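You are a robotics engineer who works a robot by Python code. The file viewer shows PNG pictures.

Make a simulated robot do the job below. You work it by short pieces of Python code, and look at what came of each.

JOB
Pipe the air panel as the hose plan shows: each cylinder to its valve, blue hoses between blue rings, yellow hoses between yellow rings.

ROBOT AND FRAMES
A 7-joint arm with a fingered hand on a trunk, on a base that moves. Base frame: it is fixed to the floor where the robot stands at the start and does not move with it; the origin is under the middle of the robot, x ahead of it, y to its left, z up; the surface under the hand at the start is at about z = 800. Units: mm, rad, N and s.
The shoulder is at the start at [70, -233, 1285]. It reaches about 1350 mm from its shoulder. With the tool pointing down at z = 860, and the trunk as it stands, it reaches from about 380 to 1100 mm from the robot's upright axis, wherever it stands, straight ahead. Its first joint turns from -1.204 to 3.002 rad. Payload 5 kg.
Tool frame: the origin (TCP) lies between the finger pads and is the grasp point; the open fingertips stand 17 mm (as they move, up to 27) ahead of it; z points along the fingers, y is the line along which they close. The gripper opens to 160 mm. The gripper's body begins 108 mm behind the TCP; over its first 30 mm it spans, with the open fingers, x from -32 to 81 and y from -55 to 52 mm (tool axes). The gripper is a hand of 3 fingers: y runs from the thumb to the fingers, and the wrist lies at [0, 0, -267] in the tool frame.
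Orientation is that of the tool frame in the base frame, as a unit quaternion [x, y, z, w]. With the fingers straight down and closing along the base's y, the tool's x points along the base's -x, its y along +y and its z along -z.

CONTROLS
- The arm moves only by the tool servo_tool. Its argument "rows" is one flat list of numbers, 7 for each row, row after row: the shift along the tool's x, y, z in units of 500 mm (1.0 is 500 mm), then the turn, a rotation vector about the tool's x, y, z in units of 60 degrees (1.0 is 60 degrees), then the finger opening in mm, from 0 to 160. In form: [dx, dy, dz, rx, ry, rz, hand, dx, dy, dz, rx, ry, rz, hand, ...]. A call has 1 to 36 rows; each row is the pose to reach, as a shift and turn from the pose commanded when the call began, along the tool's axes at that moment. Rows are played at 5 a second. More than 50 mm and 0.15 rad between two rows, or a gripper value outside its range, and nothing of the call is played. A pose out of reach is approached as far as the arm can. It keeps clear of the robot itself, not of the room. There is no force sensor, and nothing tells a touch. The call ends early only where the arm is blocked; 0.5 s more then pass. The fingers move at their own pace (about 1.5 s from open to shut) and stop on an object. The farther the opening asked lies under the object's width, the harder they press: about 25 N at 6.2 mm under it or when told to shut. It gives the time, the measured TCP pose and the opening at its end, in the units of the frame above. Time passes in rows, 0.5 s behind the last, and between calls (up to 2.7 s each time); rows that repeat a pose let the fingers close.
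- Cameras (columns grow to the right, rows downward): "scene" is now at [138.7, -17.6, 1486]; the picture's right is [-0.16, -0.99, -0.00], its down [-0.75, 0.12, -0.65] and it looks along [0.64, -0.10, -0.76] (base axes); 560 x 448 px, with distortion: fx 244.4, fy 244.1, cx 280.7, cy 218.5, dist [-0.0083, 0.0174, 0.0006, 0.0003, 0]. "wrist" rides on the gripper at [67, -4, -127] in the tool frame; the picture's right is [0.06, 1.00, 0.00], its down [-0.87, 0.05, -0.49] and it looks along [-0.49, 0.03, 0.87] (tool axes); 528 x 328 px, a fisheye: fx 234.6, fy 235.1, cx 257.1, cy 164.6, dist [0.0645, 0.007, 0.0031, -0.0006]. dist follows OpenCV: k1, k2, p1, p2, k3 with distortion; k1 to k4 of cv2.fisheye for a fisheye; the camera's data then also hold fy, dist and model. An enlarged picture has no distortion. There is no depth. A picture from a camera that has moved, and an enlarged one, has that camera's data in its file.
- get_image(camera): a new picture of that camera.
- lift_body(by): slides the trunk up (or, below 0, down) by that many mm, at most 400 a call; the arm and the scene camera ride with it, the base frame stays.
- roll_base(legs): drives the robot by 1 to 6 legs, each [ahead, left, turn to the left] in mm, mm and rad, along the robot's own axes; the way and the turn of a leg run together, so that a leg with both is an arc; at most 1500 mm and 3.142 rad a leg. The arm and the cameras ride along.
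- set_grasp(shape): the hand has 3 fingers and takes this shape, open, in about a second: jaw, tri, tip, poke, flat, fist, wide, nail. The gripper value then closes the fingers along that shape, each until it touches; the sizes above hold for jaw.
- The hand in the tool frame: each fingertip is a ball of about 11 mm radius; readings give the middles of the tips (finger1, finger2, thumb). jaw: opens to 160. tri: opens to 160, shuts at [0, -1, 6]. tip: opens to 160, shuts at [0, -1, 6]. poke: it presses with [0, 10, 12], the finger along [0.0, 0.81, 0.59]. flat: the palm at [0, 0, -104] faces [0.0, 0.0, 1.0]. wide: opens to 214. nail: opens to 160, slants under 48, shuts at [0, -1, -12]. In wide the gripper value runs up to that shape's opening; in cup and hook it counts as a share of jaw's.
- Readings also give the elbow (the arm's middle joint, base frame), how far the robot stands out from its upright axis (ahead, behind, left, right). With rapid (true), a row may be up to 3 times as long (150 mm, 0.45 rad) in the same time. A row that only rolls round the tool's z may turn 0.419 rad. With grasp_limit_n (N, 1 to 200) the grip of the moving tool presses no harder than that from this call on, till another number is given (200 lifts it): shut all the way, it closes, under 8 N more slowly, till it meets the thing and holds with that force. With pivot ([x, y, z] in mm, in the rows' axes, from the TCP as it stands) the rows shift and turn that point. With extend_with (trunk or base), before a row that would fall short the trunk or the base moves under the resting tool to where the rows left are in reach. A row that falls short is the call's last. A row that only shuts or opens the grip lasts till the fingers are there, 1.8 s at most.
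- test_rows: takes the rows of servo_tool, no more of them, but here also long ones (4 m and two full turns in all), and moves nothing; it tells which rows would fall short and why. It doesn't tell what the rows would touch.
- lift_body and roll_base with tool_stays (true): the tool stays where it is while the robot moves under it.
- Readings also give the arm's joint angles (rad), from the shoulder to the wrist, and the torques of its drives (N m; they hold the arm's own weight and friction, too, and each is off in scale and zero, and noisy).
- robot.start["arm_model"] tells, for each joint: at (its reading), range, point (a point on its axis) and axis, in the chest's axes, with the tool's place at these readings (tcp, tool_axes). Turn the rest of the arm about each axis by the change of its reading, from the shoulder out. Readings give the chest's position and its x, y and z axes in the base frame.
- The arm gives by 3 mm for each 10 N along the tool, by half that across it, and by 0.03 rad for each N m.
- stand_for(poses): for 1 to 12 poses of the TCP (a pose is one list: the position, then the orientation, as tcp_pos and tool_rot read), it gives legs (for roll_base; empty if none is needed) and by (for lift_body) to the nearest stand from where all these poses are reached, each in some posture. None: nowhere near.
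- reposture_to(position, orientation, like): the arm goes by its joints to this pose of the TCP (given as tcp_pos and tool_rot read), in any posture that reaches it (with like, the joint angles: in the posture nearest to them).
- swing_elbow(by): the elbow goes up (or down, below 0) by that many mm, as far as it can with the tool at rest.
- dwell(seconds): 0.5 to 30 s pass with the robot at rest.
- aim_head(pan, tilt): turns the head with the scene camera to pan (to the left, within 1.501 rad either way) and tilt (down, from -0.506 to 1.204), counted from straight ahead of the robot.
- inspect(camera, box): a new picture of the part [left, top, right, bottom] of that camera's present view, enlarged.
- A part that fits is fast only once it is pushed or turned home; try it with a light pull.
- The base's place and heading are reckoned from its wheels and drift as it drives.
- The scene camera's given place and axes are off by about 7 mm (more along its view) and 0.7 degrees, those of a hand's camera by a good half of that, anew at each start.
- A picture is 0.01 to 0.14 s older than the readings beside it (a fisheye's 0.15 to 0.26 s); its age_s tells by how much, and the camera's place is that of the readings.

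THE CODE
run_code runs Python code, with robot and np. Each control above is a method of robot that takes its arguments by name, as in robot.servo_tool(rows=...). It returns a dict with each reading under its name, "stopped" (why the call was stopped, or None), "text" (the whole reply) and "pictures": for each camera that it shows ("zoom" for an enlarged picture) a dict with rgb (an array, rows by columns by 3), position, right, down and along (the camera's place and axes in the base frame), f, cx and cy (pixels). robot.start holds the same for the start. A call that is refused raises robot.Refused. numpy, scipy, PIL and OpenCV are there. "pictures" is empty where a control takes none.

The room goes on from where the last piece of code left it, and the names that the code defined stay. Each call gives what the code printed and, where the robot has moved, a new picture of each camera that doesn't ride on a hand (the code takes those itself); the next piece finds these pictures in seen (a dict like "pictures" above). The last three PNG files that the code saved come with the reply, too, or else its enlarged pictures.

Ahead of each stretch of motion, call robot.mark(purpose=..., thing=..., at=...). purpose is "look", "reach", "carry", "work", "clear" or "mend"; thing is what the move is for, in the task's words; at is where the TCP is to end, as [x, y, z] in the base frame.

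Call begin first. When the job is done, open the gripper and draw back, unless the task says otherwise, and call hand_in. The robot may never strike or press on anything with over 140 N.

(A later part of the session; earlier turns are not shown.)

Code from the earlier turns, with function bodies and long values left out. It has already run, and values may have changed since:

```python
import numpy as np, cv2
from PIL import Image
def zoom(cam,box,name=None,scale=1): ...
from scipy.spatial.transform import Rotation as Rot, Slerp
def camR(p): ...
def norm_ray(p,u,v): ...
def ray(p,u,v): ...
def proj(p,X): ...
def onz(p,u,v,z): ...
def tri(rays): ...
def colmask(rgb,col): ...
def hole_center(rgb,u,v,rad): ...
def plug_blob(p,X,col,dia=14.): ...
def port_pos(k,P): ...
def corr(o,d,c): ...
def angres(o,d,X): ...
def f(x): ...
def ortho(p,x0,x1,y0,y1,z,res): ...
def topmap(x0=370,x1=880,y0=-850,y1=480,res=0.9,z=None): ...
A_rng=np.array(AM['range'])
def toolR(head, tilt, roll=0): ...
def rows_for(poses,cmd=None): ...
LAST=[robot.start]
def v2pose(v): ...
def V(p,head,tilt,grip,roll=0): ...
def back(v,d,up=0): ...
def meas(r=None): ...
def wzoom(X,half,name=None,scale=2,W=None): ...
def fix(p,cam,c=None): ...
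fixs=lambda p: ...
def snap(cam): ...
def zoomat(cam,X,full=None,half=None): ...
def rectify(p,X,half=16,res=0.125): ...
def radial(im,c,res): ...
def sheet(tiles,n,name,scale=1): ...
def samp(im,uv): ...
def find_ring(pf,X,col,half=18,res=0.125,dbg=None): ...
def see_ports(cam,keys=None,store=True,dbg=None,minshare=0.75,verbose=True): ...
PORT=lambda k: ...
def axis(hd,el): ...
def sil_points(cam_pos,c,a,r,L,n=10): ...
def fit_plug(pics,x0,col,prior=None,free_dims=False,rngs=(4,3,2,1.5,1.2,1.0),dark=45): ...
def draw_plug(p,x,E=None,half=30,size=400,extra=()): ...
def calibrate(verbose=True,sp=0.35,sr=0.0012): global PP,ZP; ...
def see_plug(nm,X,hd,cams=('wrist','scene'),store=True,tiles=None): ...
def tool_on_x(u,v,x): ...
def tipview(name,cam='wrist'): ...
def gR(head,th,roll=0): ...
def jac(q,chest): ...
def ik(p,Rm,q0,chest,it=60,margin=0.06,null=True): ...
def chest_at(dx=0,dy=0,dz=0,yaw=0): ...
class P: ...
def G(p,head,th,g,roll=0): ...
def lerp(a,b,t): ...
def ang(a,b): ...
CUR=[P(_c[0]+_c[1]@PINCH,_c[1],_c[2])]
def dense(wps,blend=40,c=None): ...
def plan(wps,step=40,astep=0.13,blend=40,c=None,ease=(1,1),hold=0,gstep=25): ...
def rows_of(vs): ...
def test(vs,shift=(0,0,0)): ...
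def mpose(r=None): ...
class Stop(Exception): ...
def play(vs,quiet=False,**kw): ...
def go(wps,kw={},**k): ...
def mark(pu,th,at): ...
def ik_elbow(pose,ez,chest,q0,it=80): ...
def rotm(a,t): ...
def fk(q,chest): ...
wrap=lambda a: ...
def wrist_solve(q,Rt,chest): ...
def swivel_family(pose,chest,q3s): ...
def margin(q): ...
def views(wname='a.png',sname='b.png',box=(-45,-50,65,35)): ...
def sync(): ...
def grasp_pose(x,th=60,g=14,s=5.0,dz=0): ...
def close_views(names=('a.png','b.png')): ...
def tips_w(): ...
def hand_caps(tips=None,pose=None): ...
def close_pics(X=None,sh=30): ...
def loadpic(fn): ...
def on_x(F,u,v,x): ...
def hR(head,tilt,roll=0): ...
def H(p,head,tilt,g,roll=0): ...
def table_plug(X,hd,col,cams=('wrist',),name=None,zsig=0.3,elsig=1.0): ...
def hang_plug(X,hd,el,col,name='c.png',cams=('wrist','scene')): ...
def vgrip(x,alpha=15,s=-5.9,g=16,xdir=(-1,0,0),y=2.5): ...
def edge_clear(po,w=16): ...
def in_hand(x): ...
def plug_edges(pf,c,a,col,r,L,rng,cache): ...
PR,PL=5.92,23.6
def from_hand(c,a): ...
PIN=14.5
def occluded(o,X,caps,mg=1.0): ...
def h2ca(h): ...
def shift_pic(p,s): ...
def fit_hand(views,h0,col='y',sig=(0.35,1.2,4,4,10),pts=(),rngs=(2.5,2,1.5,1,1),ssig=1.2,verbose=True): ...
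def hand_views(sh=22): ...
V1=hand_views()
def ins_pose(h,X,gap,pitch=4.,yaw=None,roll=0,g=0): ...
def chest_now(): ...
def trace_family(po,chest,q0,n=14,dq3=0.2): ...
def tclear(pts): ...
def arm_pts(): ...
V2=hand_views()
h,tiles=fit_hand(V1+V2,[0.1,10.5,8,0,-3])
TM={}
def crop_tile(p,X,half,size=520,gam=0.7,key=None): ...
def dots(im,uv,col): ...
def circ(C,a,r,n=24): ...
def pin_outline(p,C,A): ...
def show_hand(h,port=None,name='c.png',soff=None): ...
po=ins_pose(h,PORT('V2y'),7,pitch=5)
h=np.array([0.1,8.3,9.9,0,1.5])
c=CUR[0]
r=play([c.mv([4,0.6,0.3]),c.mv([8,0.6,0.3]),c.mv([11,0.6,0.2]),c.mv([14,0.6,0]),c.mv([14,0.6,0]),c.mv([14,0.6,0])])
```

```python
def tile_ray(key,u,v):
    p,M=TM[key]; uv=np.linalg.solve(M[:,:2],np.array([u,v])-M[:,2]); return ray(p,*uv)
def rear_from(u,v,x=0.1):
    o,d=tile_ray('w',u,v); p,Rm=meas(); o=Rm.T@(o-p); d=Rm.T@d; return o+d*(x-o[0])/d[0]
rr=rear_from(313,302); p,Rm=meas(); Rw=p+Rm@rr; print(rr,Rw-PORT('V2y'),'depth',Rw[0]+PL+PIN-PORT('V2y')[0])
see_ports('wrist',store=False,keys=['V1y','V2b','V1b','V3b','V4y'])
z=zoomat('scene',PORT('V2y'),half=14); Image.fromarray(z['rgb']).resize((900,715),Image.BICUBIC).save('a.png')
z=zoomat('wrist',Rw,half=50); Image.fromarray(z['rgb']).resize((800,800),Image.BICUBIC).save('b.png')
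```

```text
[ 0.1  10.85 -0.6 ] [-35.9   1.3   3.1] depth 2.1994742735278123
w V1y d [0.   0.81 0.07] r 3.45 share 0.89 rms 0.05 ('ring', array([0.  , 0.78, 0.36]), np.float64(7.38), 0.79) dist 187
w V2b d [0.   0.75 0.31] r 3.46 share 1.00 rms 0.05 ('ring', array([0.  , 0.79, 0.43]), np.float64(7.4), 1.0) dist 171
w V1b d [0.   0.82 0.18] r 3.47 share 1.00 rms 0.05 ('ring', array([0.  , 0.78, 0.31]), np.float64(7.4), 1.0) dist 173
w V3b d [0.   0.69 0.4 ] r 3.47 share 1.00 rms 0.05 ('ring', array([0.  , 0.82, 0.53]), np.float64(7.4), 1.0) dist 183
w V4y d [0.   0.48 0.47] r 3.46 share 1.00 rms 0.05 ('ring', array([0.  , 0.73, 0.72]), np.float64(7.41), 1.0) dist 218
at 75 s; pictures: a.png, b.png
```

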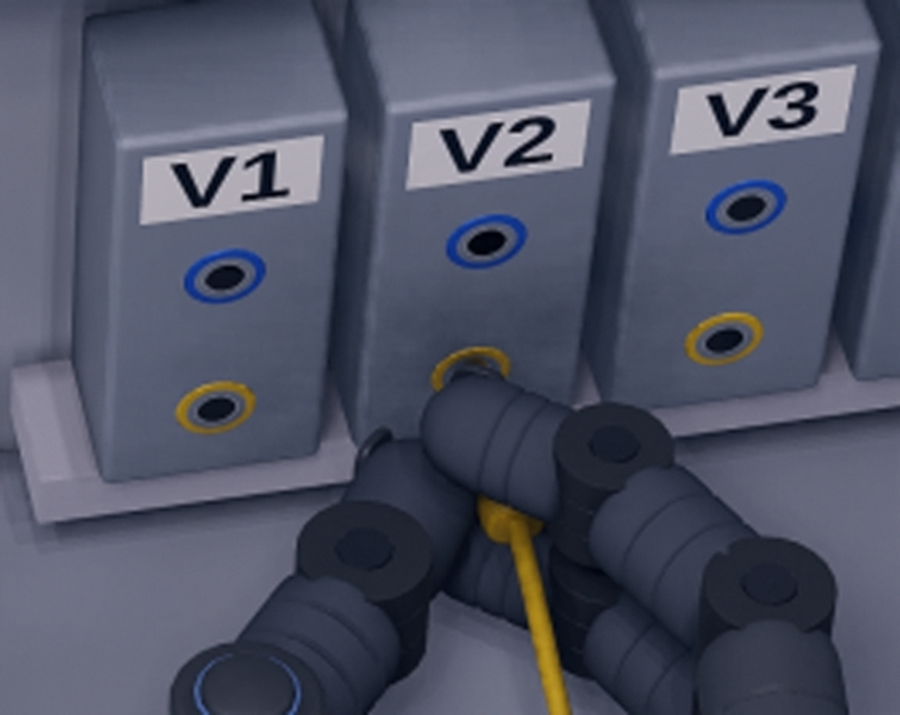

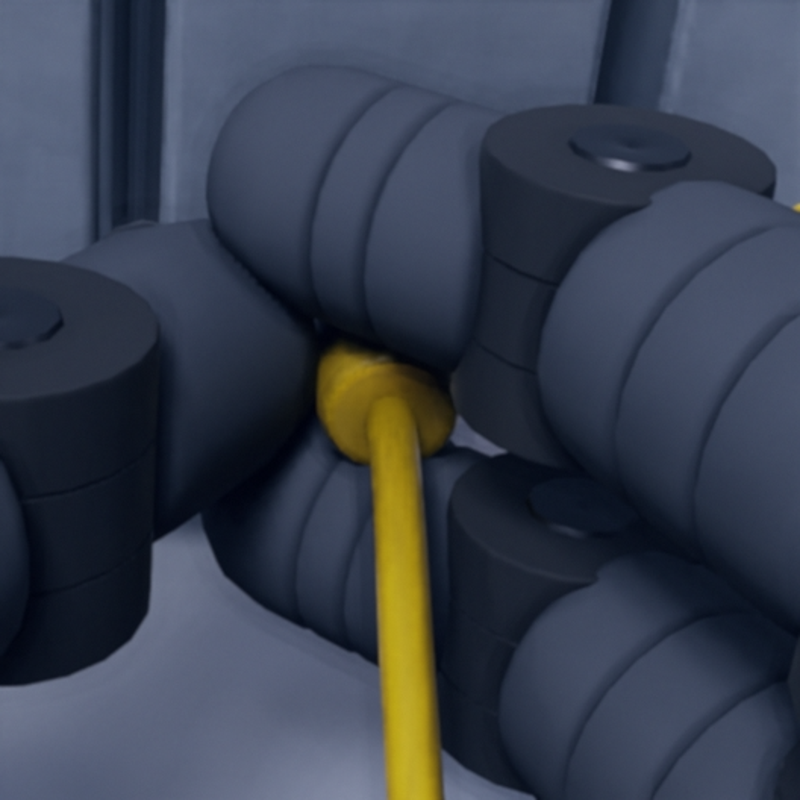

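```python
h=np.array([0.1,10.6,5.4,0,-2])
c=CUR[0]
r=play([c.mv([0,-0.5,-1.2]),c.mv([1.5,-0.5,-2]),c.mv([3.5,-0.5,-2.3]),c.mv([3.5,-0.5,-2.3]),c.mv([3.5,-0.5,-2.3])]); print(r['fingertips'],r['joint torques'])
show_hand(h,'V2y')
```

```text
t 79.3 n 5 pinch [ 774.2 -237.8  850.1] err [-1.02  1.94  0.22] [-0.    0.19 -0.03] w 0.1 q [-0.18  0.16 -0.22  1.64  0.27  0.02  1.72] elb [  10. -317.  983.] 
[[14.8, 4.7, 5.8], [-15.0, 5.6, 5.0], [0.0, -6.9, 4.4]] [7.0, -2.7, 4.95, 17.58, -0.13, 1.93, -0.18]
tip - port [ 5.35  1.02 -1.85] axis [ 1.   -0.   -0.09]
at 80 s; pictures: scene, c.png
```

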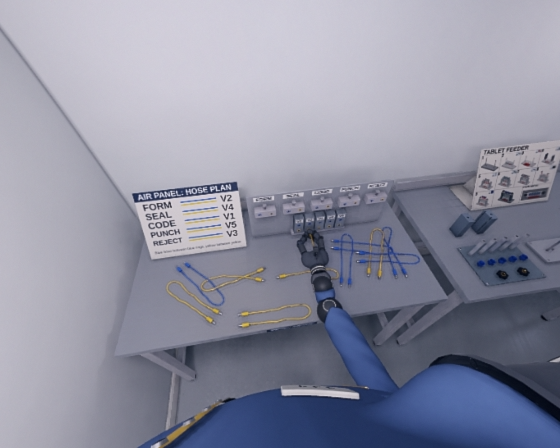

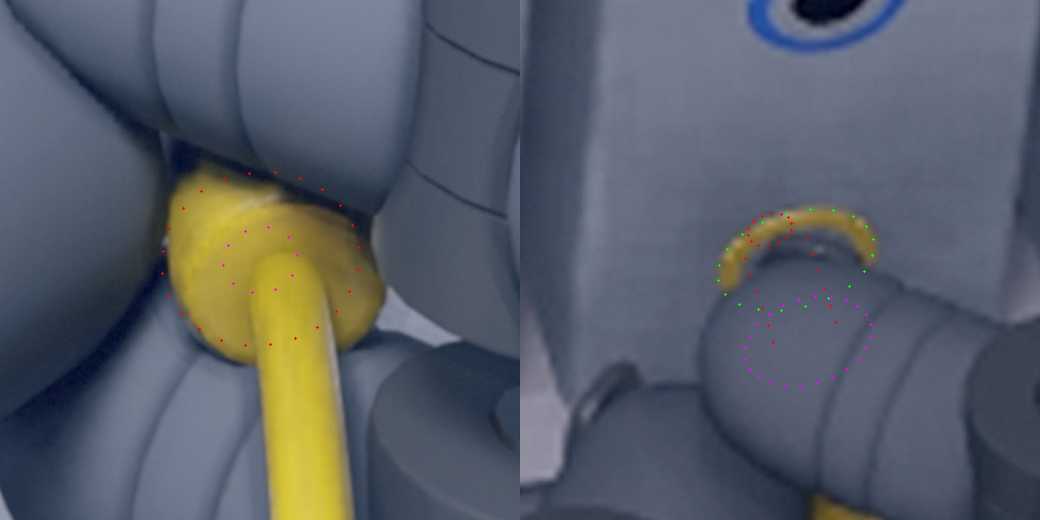

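```python
rr=rear_from(287,283); p,Rm=meas(); Rw=p+Rm@rr; print(rr,Rw-PORT('V2y'))
zw=fix(zoomat('wrist',Rw,half=38),'wrist'); tiles=[]
for yaw in(0,-6,-12):
    a=np.array([0,np.tan(np.radians(yaw)),1]);a/=np.linalg.norm(a); A=Rm@a; C=Rw+A*PL/2
    im,T=crop_tile(zw,Rw,11,size=450,gam=0.6); dots(im,T(sil_points(zw['position'],C,A,PR,PL,n=20)),(255,0,0)); dots(im,T(circ(Rw,A,5.3)),(0,0,255)); tiles.append(im)
    print(yaw,C+A*(PL/2+PIN)-PORT('V2y'))
sheet(tiles,3,'a.png')
z=zoomat('scene',PORT('V2y')+[-15,0,0],half=16); zs=fix(z,'scene')
im,T=crop_tile(zs,PORT('V2y')+[-18,0,0],32,size=800,gam=0.6)
for yaw,col in((0,(255,0,0)),(-12,(0,255,0))):
    a=np.array([0,np.tan(np.radians(yaw)),1]);a/=np.linalg.norm(a); A=Rm@a; C=Rw+A*PL/2
    dots(im,T(sil_points(zs['position'],C,A,PR,PL)),col); dots(im,T(pin_outline(zs,C,A)),col)
Image.fromarray(im).save('b.png')
```

```text
[ 0.1  12.14 -3.05] [-35.08  -0.19   1.82]
0 [ 2.84 -1.53 -1.63]
-6 [ 2.77  2.45 -1.61]
-12 [ 2.29  6.41 -1.56]
at 81 s; pictures: a.png, b.png
```

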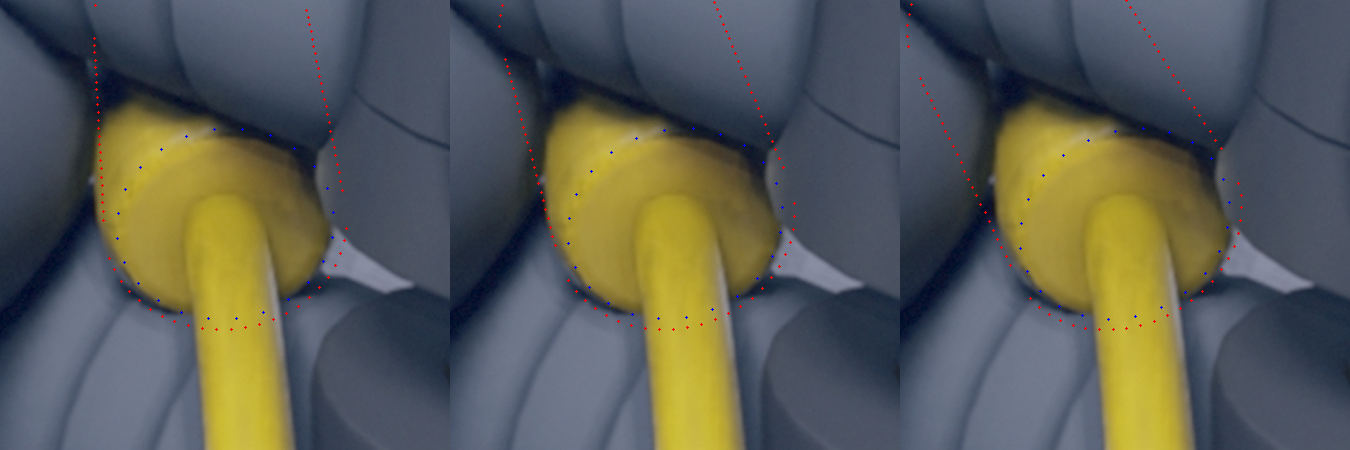

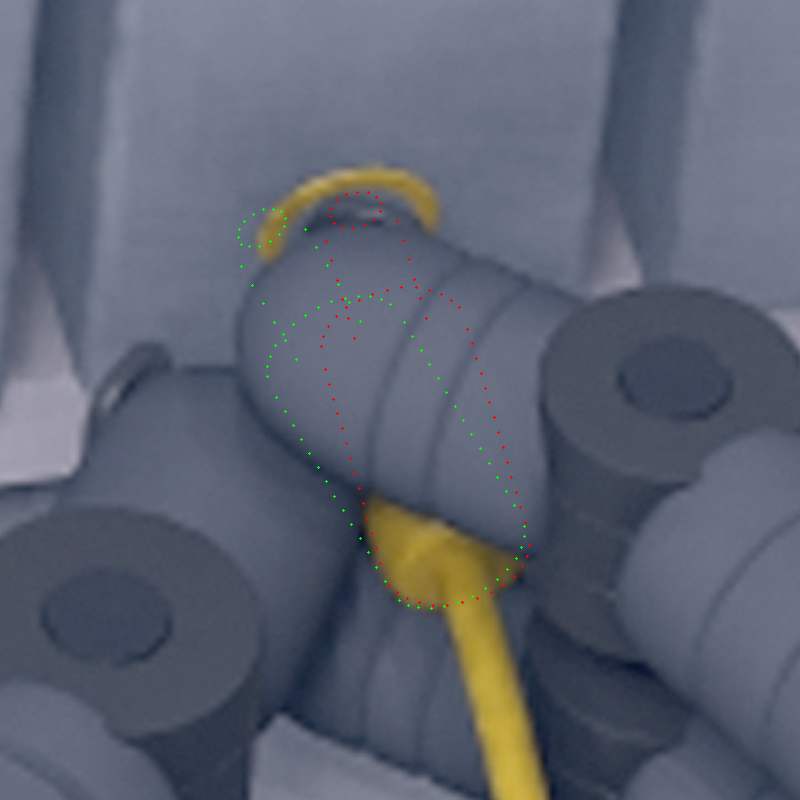

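```python
h=np.array([0.1,12.1,3.0,0,0])
c=CUR[0]
r=play([c.mv([-2,-0.5,0.2]),c.mv([-4,-0.5,0.4]),c.mv([-4.5,-0.5,0.4]),c.mv([-4.5,-0.5,0.4]),c.mv([-4.5,-0.5,0.4])]); print(r['fingertips'],r['joint torques'])
show_hand(h,'V2y')
```

```text
t 81.9 n 5 pinch [ 768.2 -238.7  849.5] err [-2.52  1.54 -0.78] [-0.    0.19 -0.03] w 0.1 q [-0.18  0.16 -0.22  1.65  0.27  0.02  1.72] elb [   6. -314.  985.] 
[[14.8, 4.7, 5.8], [-15.0, 5.6, 5.0], [0.0, -6.9, 4.4]] [6.27, -3.25, 5.17, 17.05, -0.15, 1.97, -0.21]
tip - port [-3.11 -2.4  -2.23] axis [ 1.   -0.04 -0.09]
at 82 s; pictures: scene, c.png
```

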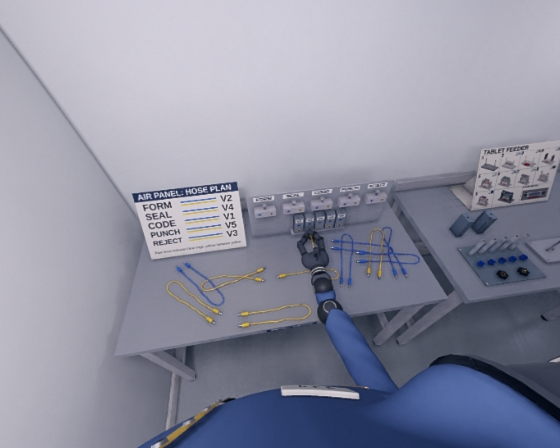

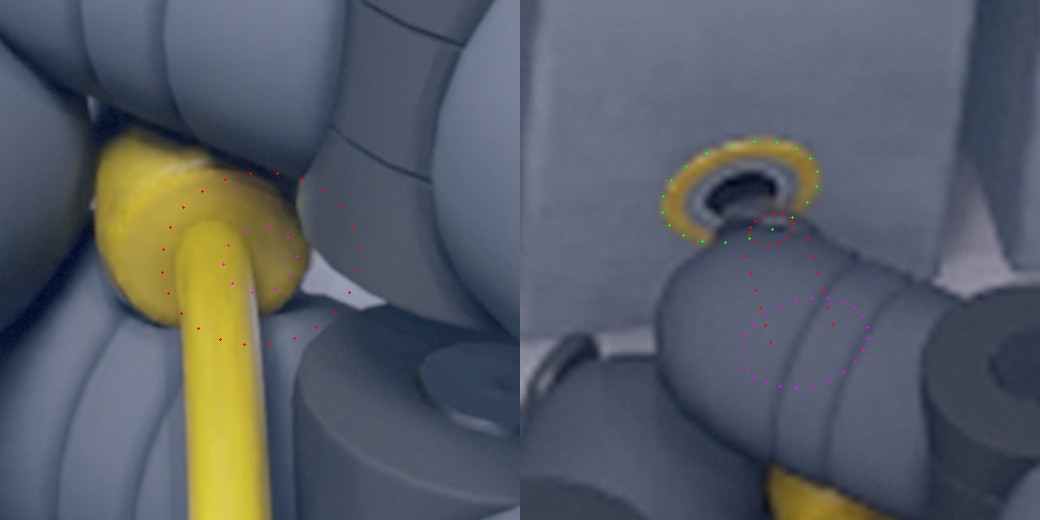

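```python
sync()
e2=H([370,-262,775],175,8,0)
wp=[CUR[0].mv([-60,0,25]),H([590,-215,905],50,62,0),H([470,-225,895],110,42,0),H([372,-260,850],170,12,0),e2]
vs=plan(wp,blend=60); print(len(vs),test(vs),[round(edge_clear(v,0)) for v in vs[-6:]])
def sim_path(vs,q=None,chest=None):
    """least-motion guess of the arm along a path"""
    q=np.array(LAST[0]['joint angles'] if q is None else q); chest=chest or chest_now(); out=[]
    for v in vs:
        for i in range(15):
            pp,RR,pts,axs=fk(q,chest); J=np.vstack([np.cross(axs,pp-pts).T,axs.T*300])
            e=np.r_[v.tcp-pp,Rot.from_matrix(v.R@RR.T).as_rotvec()*300]
            if np.linalg.norm(e)<1: break
            m=np.minimum(q-A_rng[:,0],A_rng[:,1]-q); w=np.clip(m/0.5,0.05,1)
            Jw=J*w; q=q+w*(Jw.T@np.linalg.solve(Jw@Jw.T+100*np.eye(6),e))
        out.append((q.copy(),pts))
    return out
for q_,pts in sim_path(vs)[::3]: print(q_,pts[3].round(),pts[4].round(),round(tclear(pts)))
```

```text
30 every row is in reach [38, 35, 29, 12, 8, 9]
[-0.21  0.17 -0.22  1.67  0.27  0.01  1.72] [ -10. -318.  985.] [ 395. -226.  890.] 27
[-0.34  0.35 -0.22  1.87  0.09 -0.11  1.8 ] [ -72. -420. 1024.] [ 329. -302.  941.] 80
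[-0.34  0.62 -0.22  1.96 -0.22 -0.15  1.99] [ -50. -551. 1087.] [ 341. -404. 1006.] 133
[-0.25  0.83 -0.27  1.98 -0.53 -0.06  2.12] [  10. -642. 1153.] [ 390. -469. 1071.] 178
[-0.08  0.95 -0.39  1.95 -0.8   0.05  2.04] [  76. -683. 1198.] [ 448. -494. 1114.] 204
[ 0.13  0.99 -0.55  1.92 -1.09  0.09  1.89] [ 144. -691. 1218.] [ 508. -481. 1149.] 226
[ 0.38  1.   -0.81  1.92 -1.28  0.06  1.73] [ 214. -690. 1242.] [ 549. -437. 1172.] 244
[ 0.55  1.   -1.05  1.99 -1.33 -0.08  1.54] [ 257. -689. 1266.] [ 545. -386. 1185.] 255
[ 0.7   0.99 -1.29  2.08 -1.37 -0.27  1.39] [ 294. -683. 1284.] [ 517. -332. 1190.] 260
[ 0.68  0.94 -1.41  2.11 -1.37 -0.56  1.19] [ 300. -665. 1260.] [ 473. -293. 1145.] 222
at 84 s; pictures: scene
```

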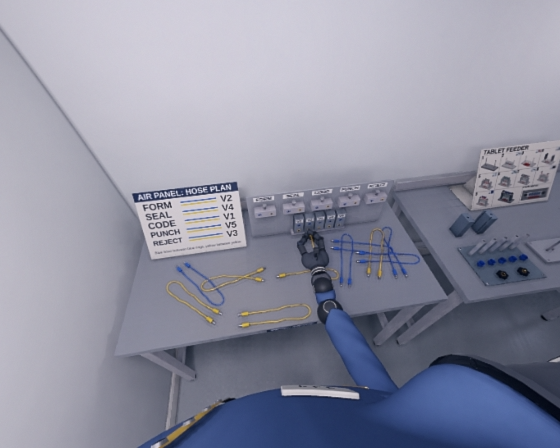

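```python
mark('mend','yellow hose plug, new grip',e2)
r=play(vs)
r=play([CUR[0].mv(g=20),CUR[0].mv([0,0,12],g=40),CUR[0].mv([0,0,35],g=44),CUR[0].mv([0,0,45],g=44),CUR[0].mv([0,0,45],g=44),CUR[0].mv([0,0,45],g=44)],grasp_limit_n=25); print(r['fingertips'])
views(box=(-40,-50,40,20))
```

```text
t 90.7 n 30 pinch [ 371.5 -260.9  774.8] err [ 1.5  1.1 -0.2] [-0.13 -0.08 -0.16] w 0.1 q [ 0.85  0.92 -1.7   2.08 -1.18 -0.59  1.15] elb [ 345. -658. 1284.] 
t 93.0 n 6 pinch [ 369.8 -262.3  819.9] err [-0.2 -0.3 -0.1] [-0.13 -0.08 -0.16] w 43.5 q [ 0.89  0.94 -1.7   2.16 -1.25 -0.57  1.23] elb [ 348. -664. 1306.] 
[[15.1, 32.6, 7.3], [-15.1, 32.8, 6.4], [0.5, -33.8, 5.5]]
at 93 s; pictures: scene, a.png, b.png
```

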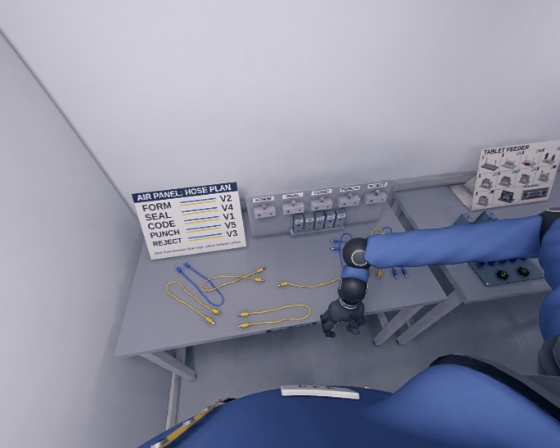

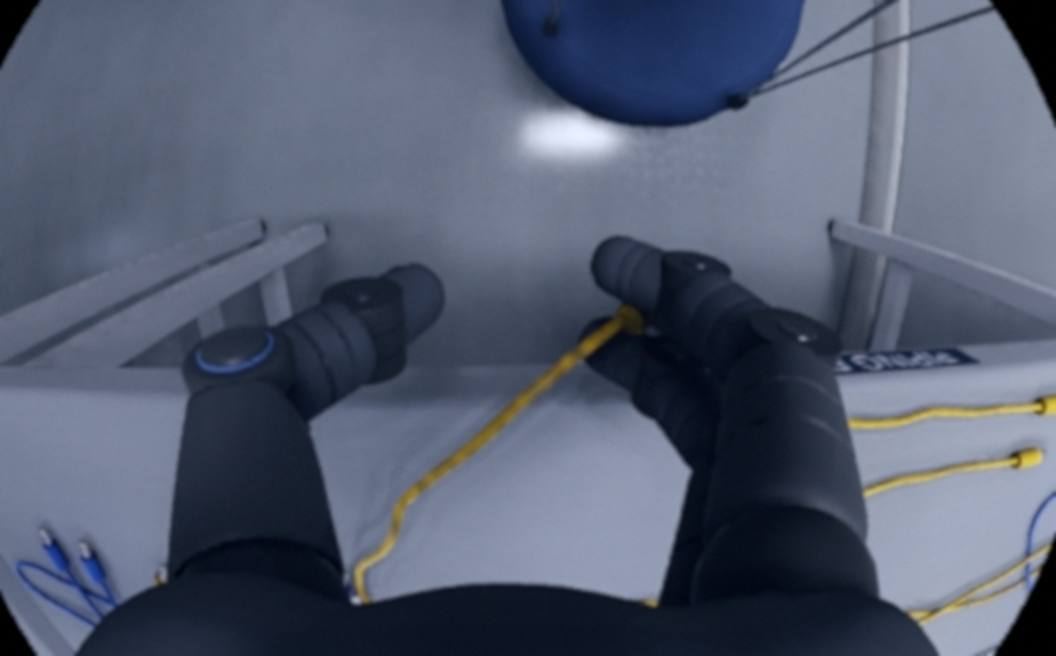

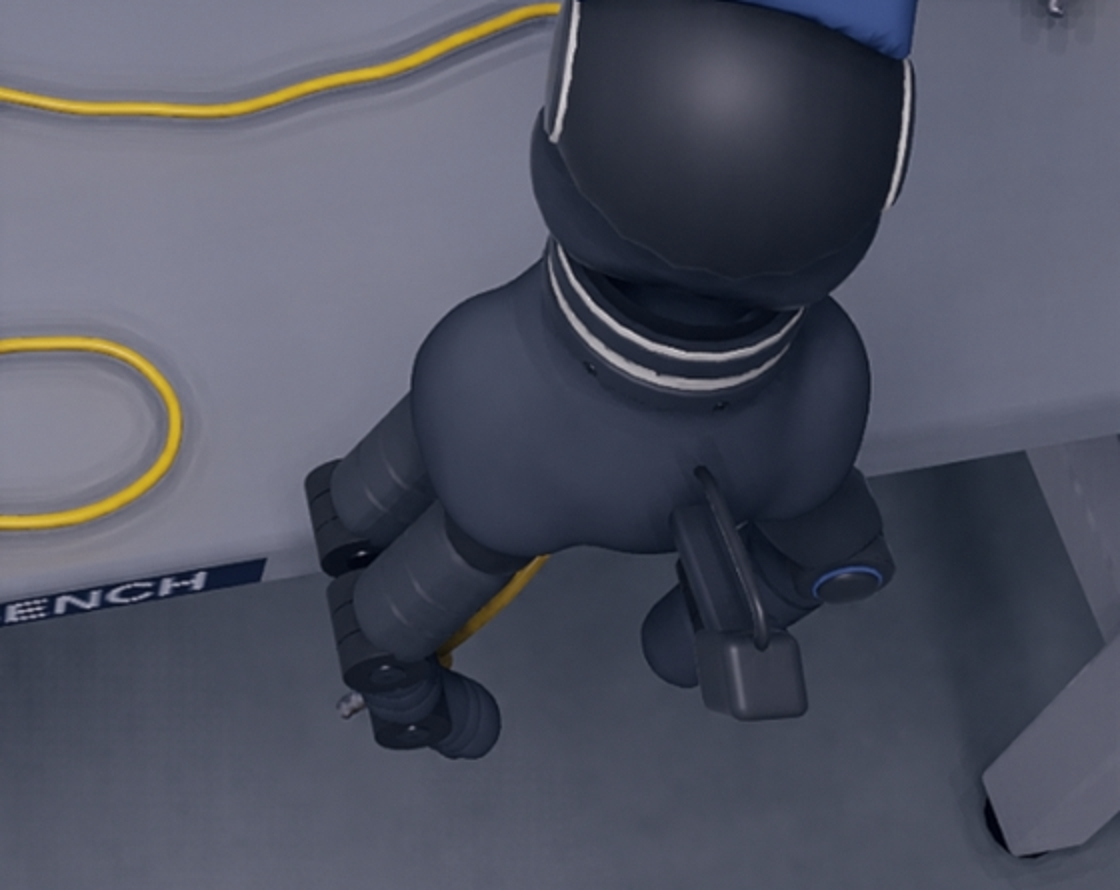

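```python
sync()
r=go([CUR[0].mv([10,0,35],g=30),H([470,-215,853],130,0,30)],blend=30,hold=2); print(r['fingertips'])
views(box=(-35,-40,35,20))
```

```text
t 95.9 n 11 pinch [ 470.7 -215.3  853.5] err [ 0.7 -0.3  0.5] [ 0.21 -0.1   0.31] w 29.8 q [ 1.07  0.83 -1.76  2.13 -1.25 -0.58  2.11] elb [ 427. -623. 1332.] 
[[14.7, 25.4, 6.7], [-15.3, 24.9, 5.8], [-0.4, -26.7, 5.1]]
at 96 s; pictures: scene, a.png, b.png
```

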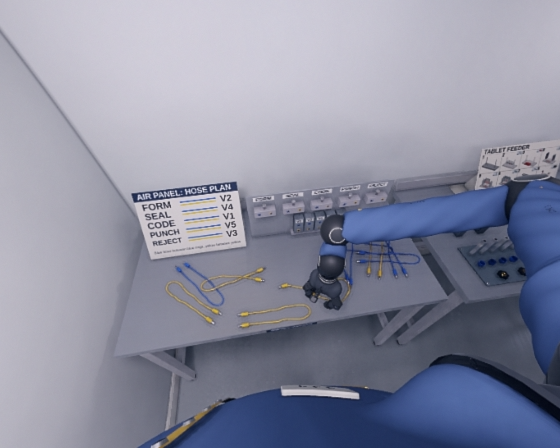

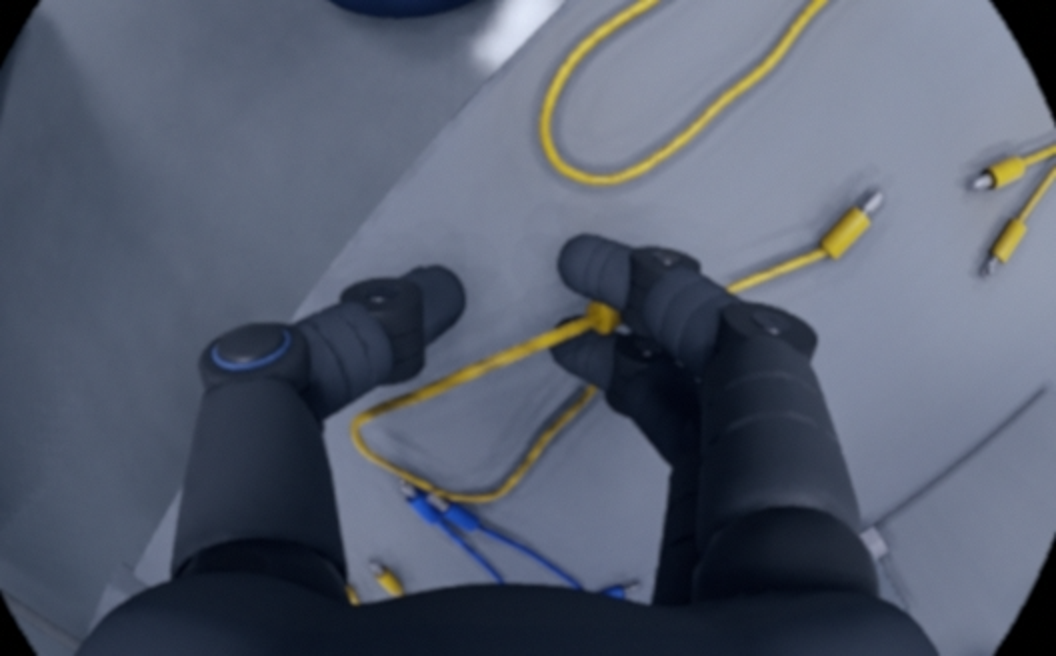

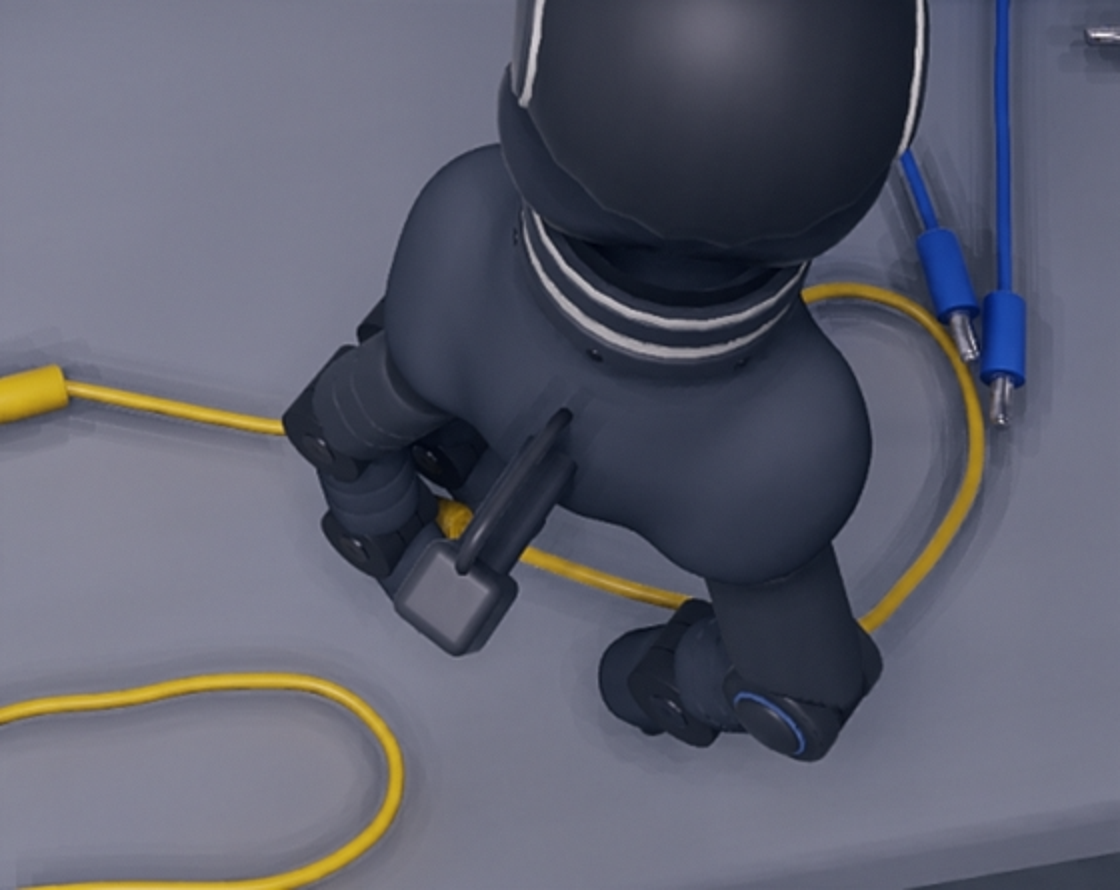

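```python
sync(); c=CUR[0]; wpnt=c.tcp+c.R@[0,33,2]
Rn_=hR(84,0); r=go([P(wpnt+[0,15,3]-Rn_@[0,33,2],Rn_,30)],hold=2); print(r['fingertips'])
zw,zs=close_views(); print(wpnt)
```

```text
t 98.9 n 11 pinch [ 463.3 -174.9  856.9] err [0.25 0.6  0.28] [ 0.25  0.07 -0.16] w 30.6 q [ 1.09  0.75 -1.78  2.14 -1.29 -0.59  3.03] elb [ 454. -587. 1324.] 
[[15.0, 26.4, 5.7], [-14.4, 26.4, 5.9], [-0.4, -26.7, 5.1]]
[ 495.87 -193.95  851.62]
at 99 s; pictures: scene, a.png, b.png
```

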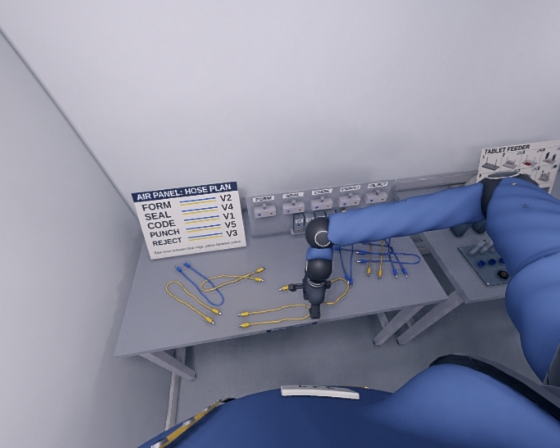

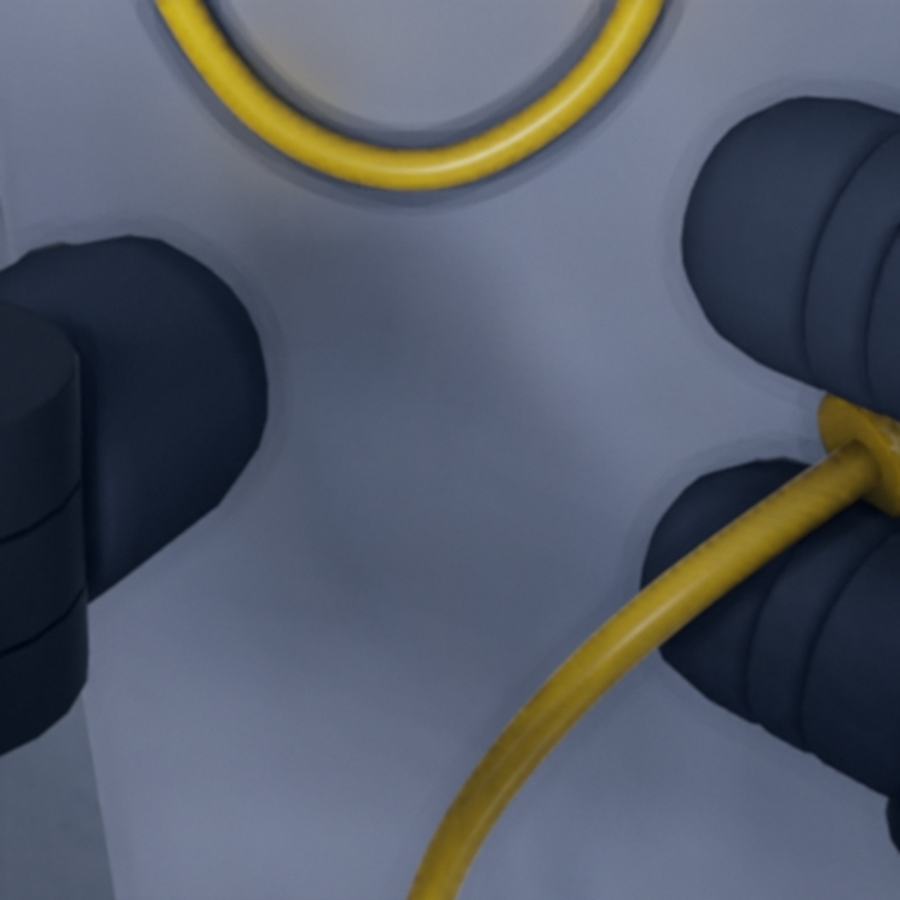

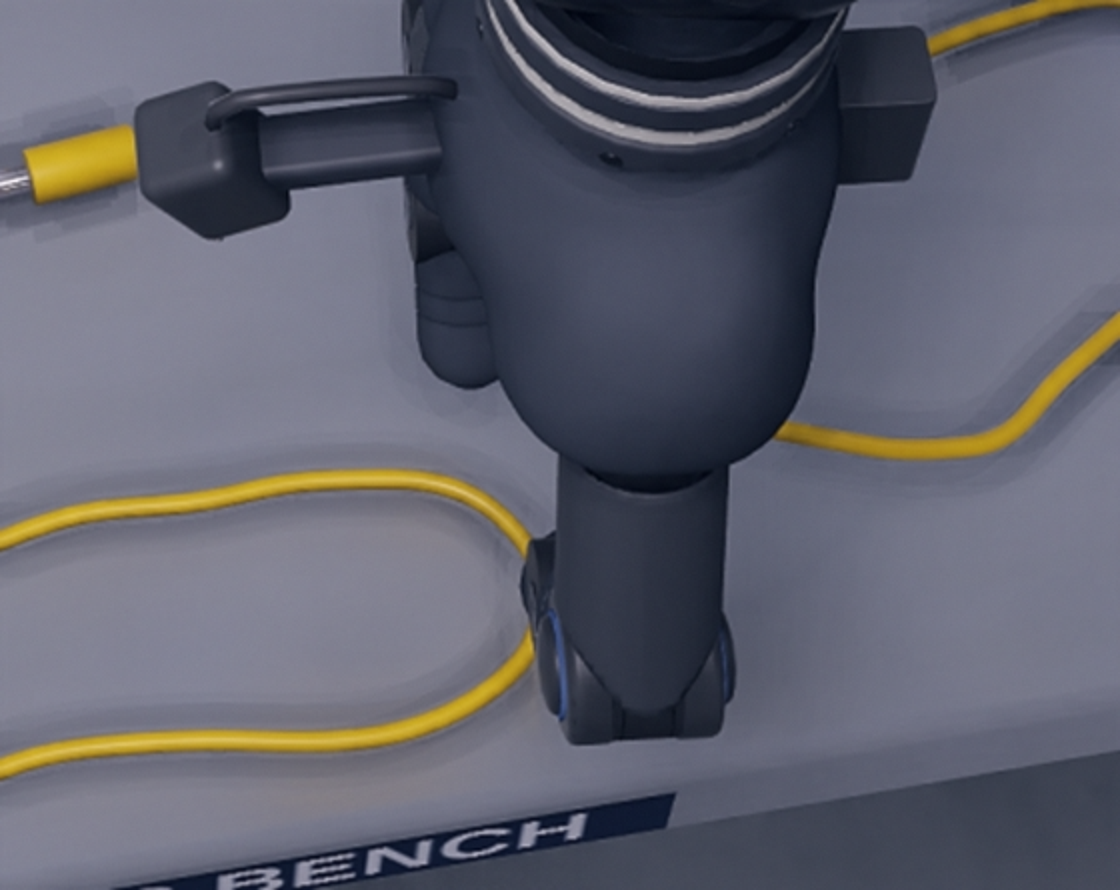

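```python
p,Rm=meas(); zw=fix(zoomat('wrist',p+Rm@[0,40,5],half=45),'wrist'); tiles=[]
im,T=crop_tile(zw,p+Rm@[0,38,2],20,size=600,gam=0.55,key='w'); Image.fromarray(im).save('a.png')
for yaw in(45,60,75):
    im,T=crop_tile(zw,p+Rm@[0,38,2],20,size=420,gam=0.55)
    a=np.array([0,np.sin(np.radians(yaw)),np.cos(np.radians(yaw))]); A=Rm@a
    zo=fix(zoomat('wrist',p,half=50),'wrist'); o,d=ray(zo,868*528/900,462*528/900); o=Rm.T@(o-p); d=Rm.T@d; rr=o+d*(0.3-o[0])/d[0]; Rw=p+Rm@rr
    C=Rw+A*PL/2; dots(im,T(sil_points(zw['position'],C,A,PR,PL,n=20)),(255,0,0)); dots(im,T(circ(Rw,A,5.3)),(0,0,255)); dots(im,T(pin_outline(zw,C,A)),(0,255,0)); tiles.append(im)
print(rr); sheet(tiles,3,'a.png')
```

```text
[ 0.3  31.55  1.98]
at 100 s; pictures: a.png
```

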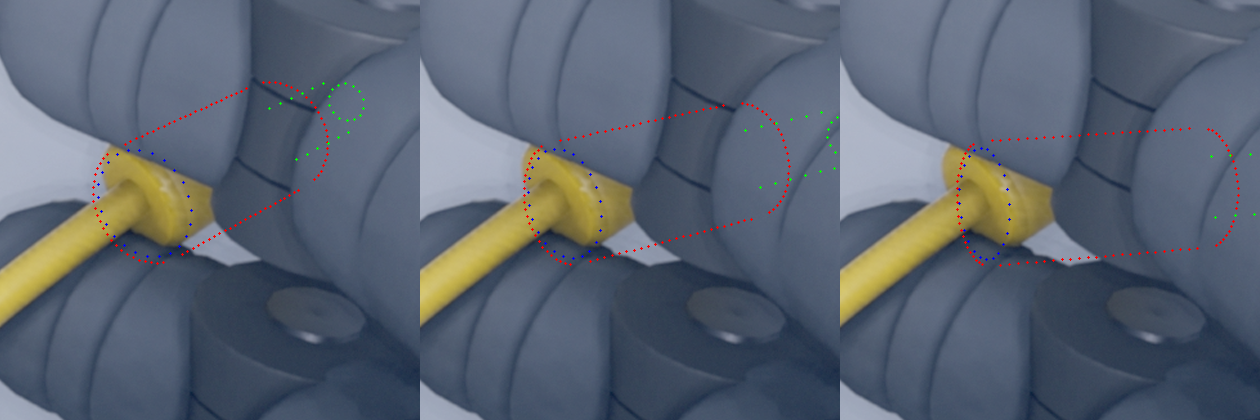

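```python
sync(); WP=np.array([0,31.5,2.])
def at_wedge(X,head,tilt,roll,g=30):
    Rm=hR(head,tilt,roll); return P(np.array(X)-Rm@WP,Rm,g)
for ro in(35,-35): print(ro,hR(180,0,ro)@[0,1,0])
s0=at_wedge([385,-245,822],180,0,35)
print(s0.R@[0.2,0.82,0.53])
vs=plan([at_wedge([440,-215,865],135,0,15),at_wedge([385,-245,850],175,0,32),s0],blend=40,hold=2); print(test(vs+[s0.mv([45,0,0])]))
print([round(edge_clear(v,30)) for v in vs],round(edge_clear(s0.mv([45,0,0]),30)))
for q_,pts in sim_path(vs)[::4]: print(q_,pts[3].round(),pts[4].round(),round(tclear(pts)))
```

```text
35 [ 0.    0.82 -0.57]
-35 [0.   0.82 0.57]
[-0.2   0.37 -0.9 ]
every row is in reach
[38, 39, 41, 42, 44, 45, 47, 48, 47, 45, 43, 41, 39, 35, 22, 12, 12, 12] 9
[ 1.3   0.69 -2.07  2.14 -1.09 -0.51  3.  ] [ 501. -568. 1396.] [ 511. -187. 1206.] 272
[ 1.67  0.39 -2.62  2.16 -0.7  -0.28  2.71] [ 597. -429. 1552.] [ 510. -181. 1217.] 279
[ 1.66  0.32 -2.63  2.16 -0.85 -0.23  2.34] [ 609. -393. 1547.] [ 499. -153. 1212.] 276
[ 1.56  0.15 -2.63  2.17 -1.1  -0.29  2.17] [ 627. -298. 1497.] [ 446.  -86. 1175.] 250
[ 1.45  0.07 -2.63  2.11 -1.25 -0.34  2.1 ] [ 623. -253. 1435.] [ 412.  -53. 1124.] 210
at 100 s; pictures: scene
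```

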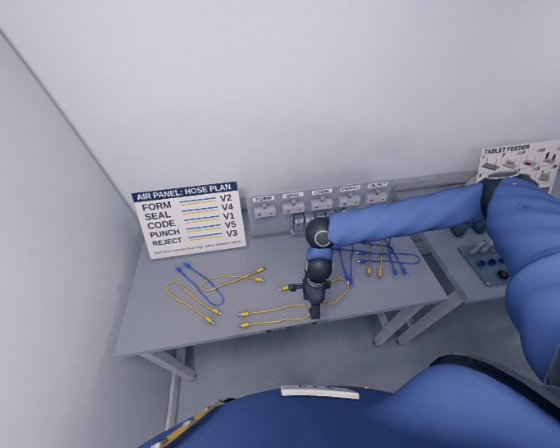

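```python
r=play(vs); print(r['fingertips'])
views(box=(-45,-45,35,20))
```

```text
t 103.5 n 18 pinch [ 386.  -268.7  841.8] err [1.   0.96 0.09] [-0.17 -0.03 -0.11] w 30.1 q [ 1.42  0.12 -2.56  2.12 -1.34 -0.36  2.11] elb [ 619. -280. 1415.] 
[[14.6, 26.0, 6.1], [-15.4, 24.8, 5.3], [-0.4, -26.7, 5.1]]
at 104 s; pictures: scene, a.png, b.png
```

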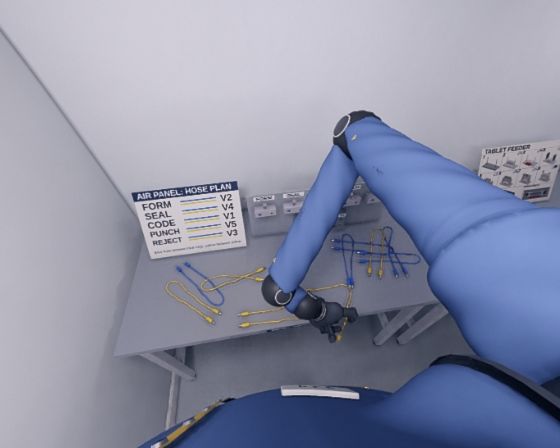

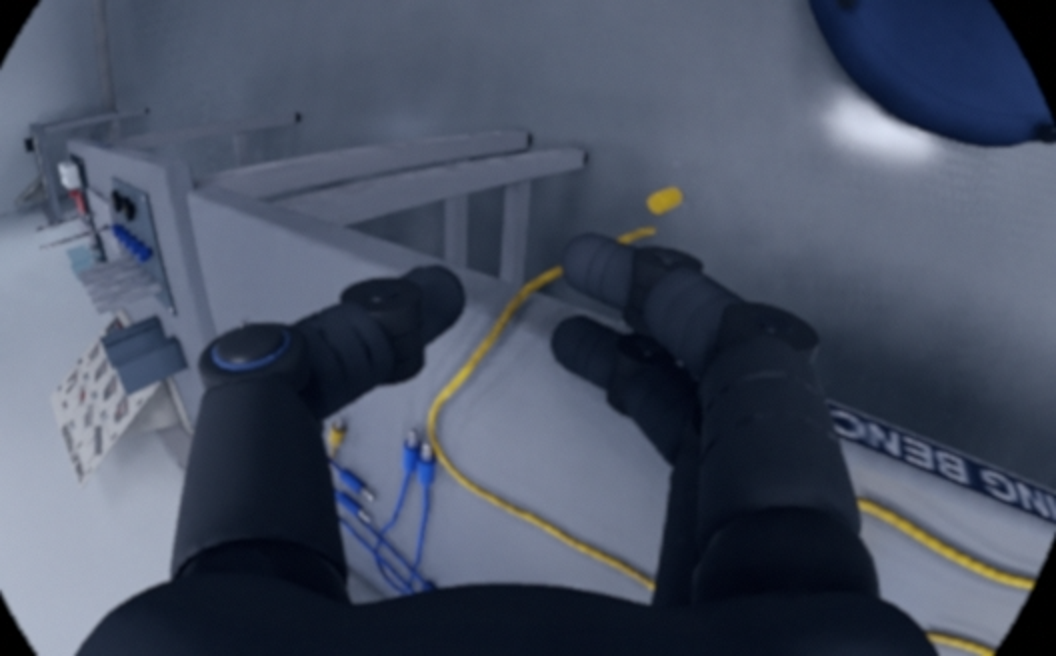

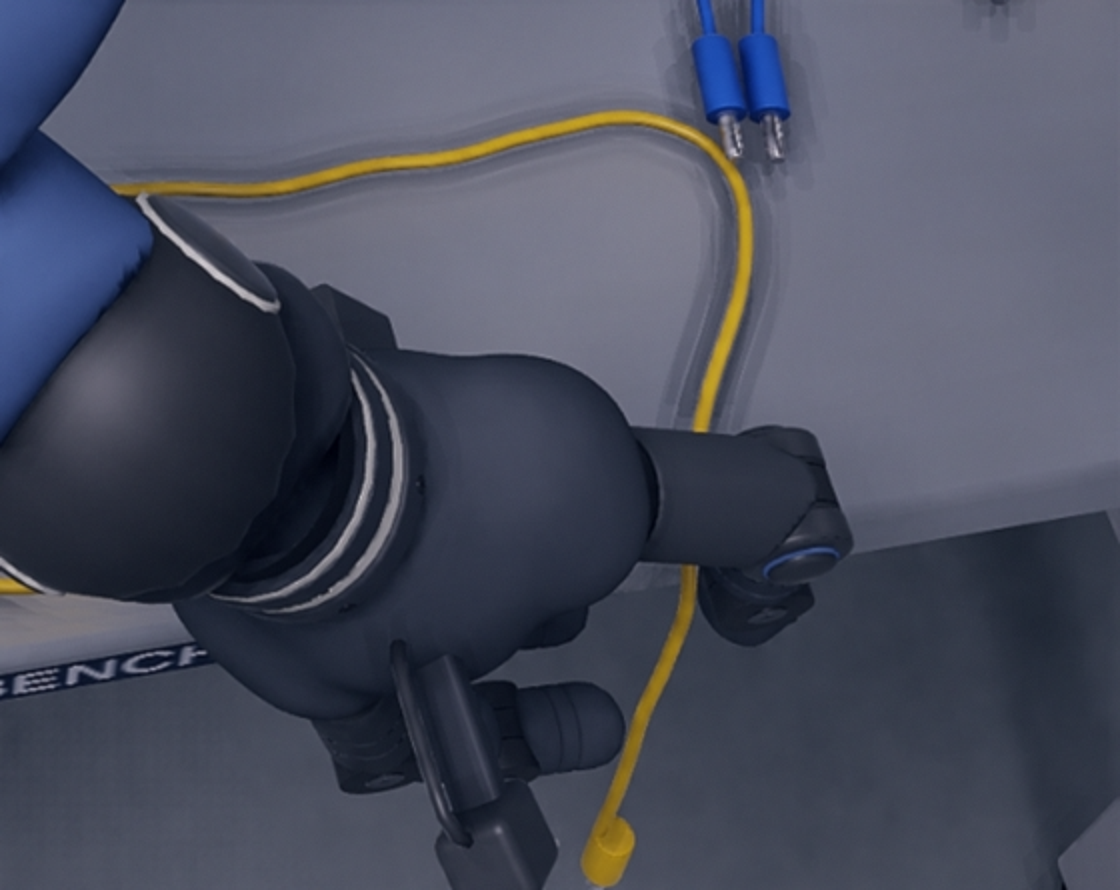

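```python
sync()
r=go([H([350,-285,830],180,5,40)],hold=2)
views(box=(-45,-45,45,30))
```

```text
t 107.5 n 9 pinch [ 350.1 -284.9  829.1] err [ 0.1  0.1 -0.9] [-0.12 -0.07 -0.11] w 38.3 q [ 1.42  0.8  -2.47  2.25 -0.78 -0.58  1.23] elb [ 469. -620. 1448.]
at 108 s; pictures: scene, a.png, b.png
```

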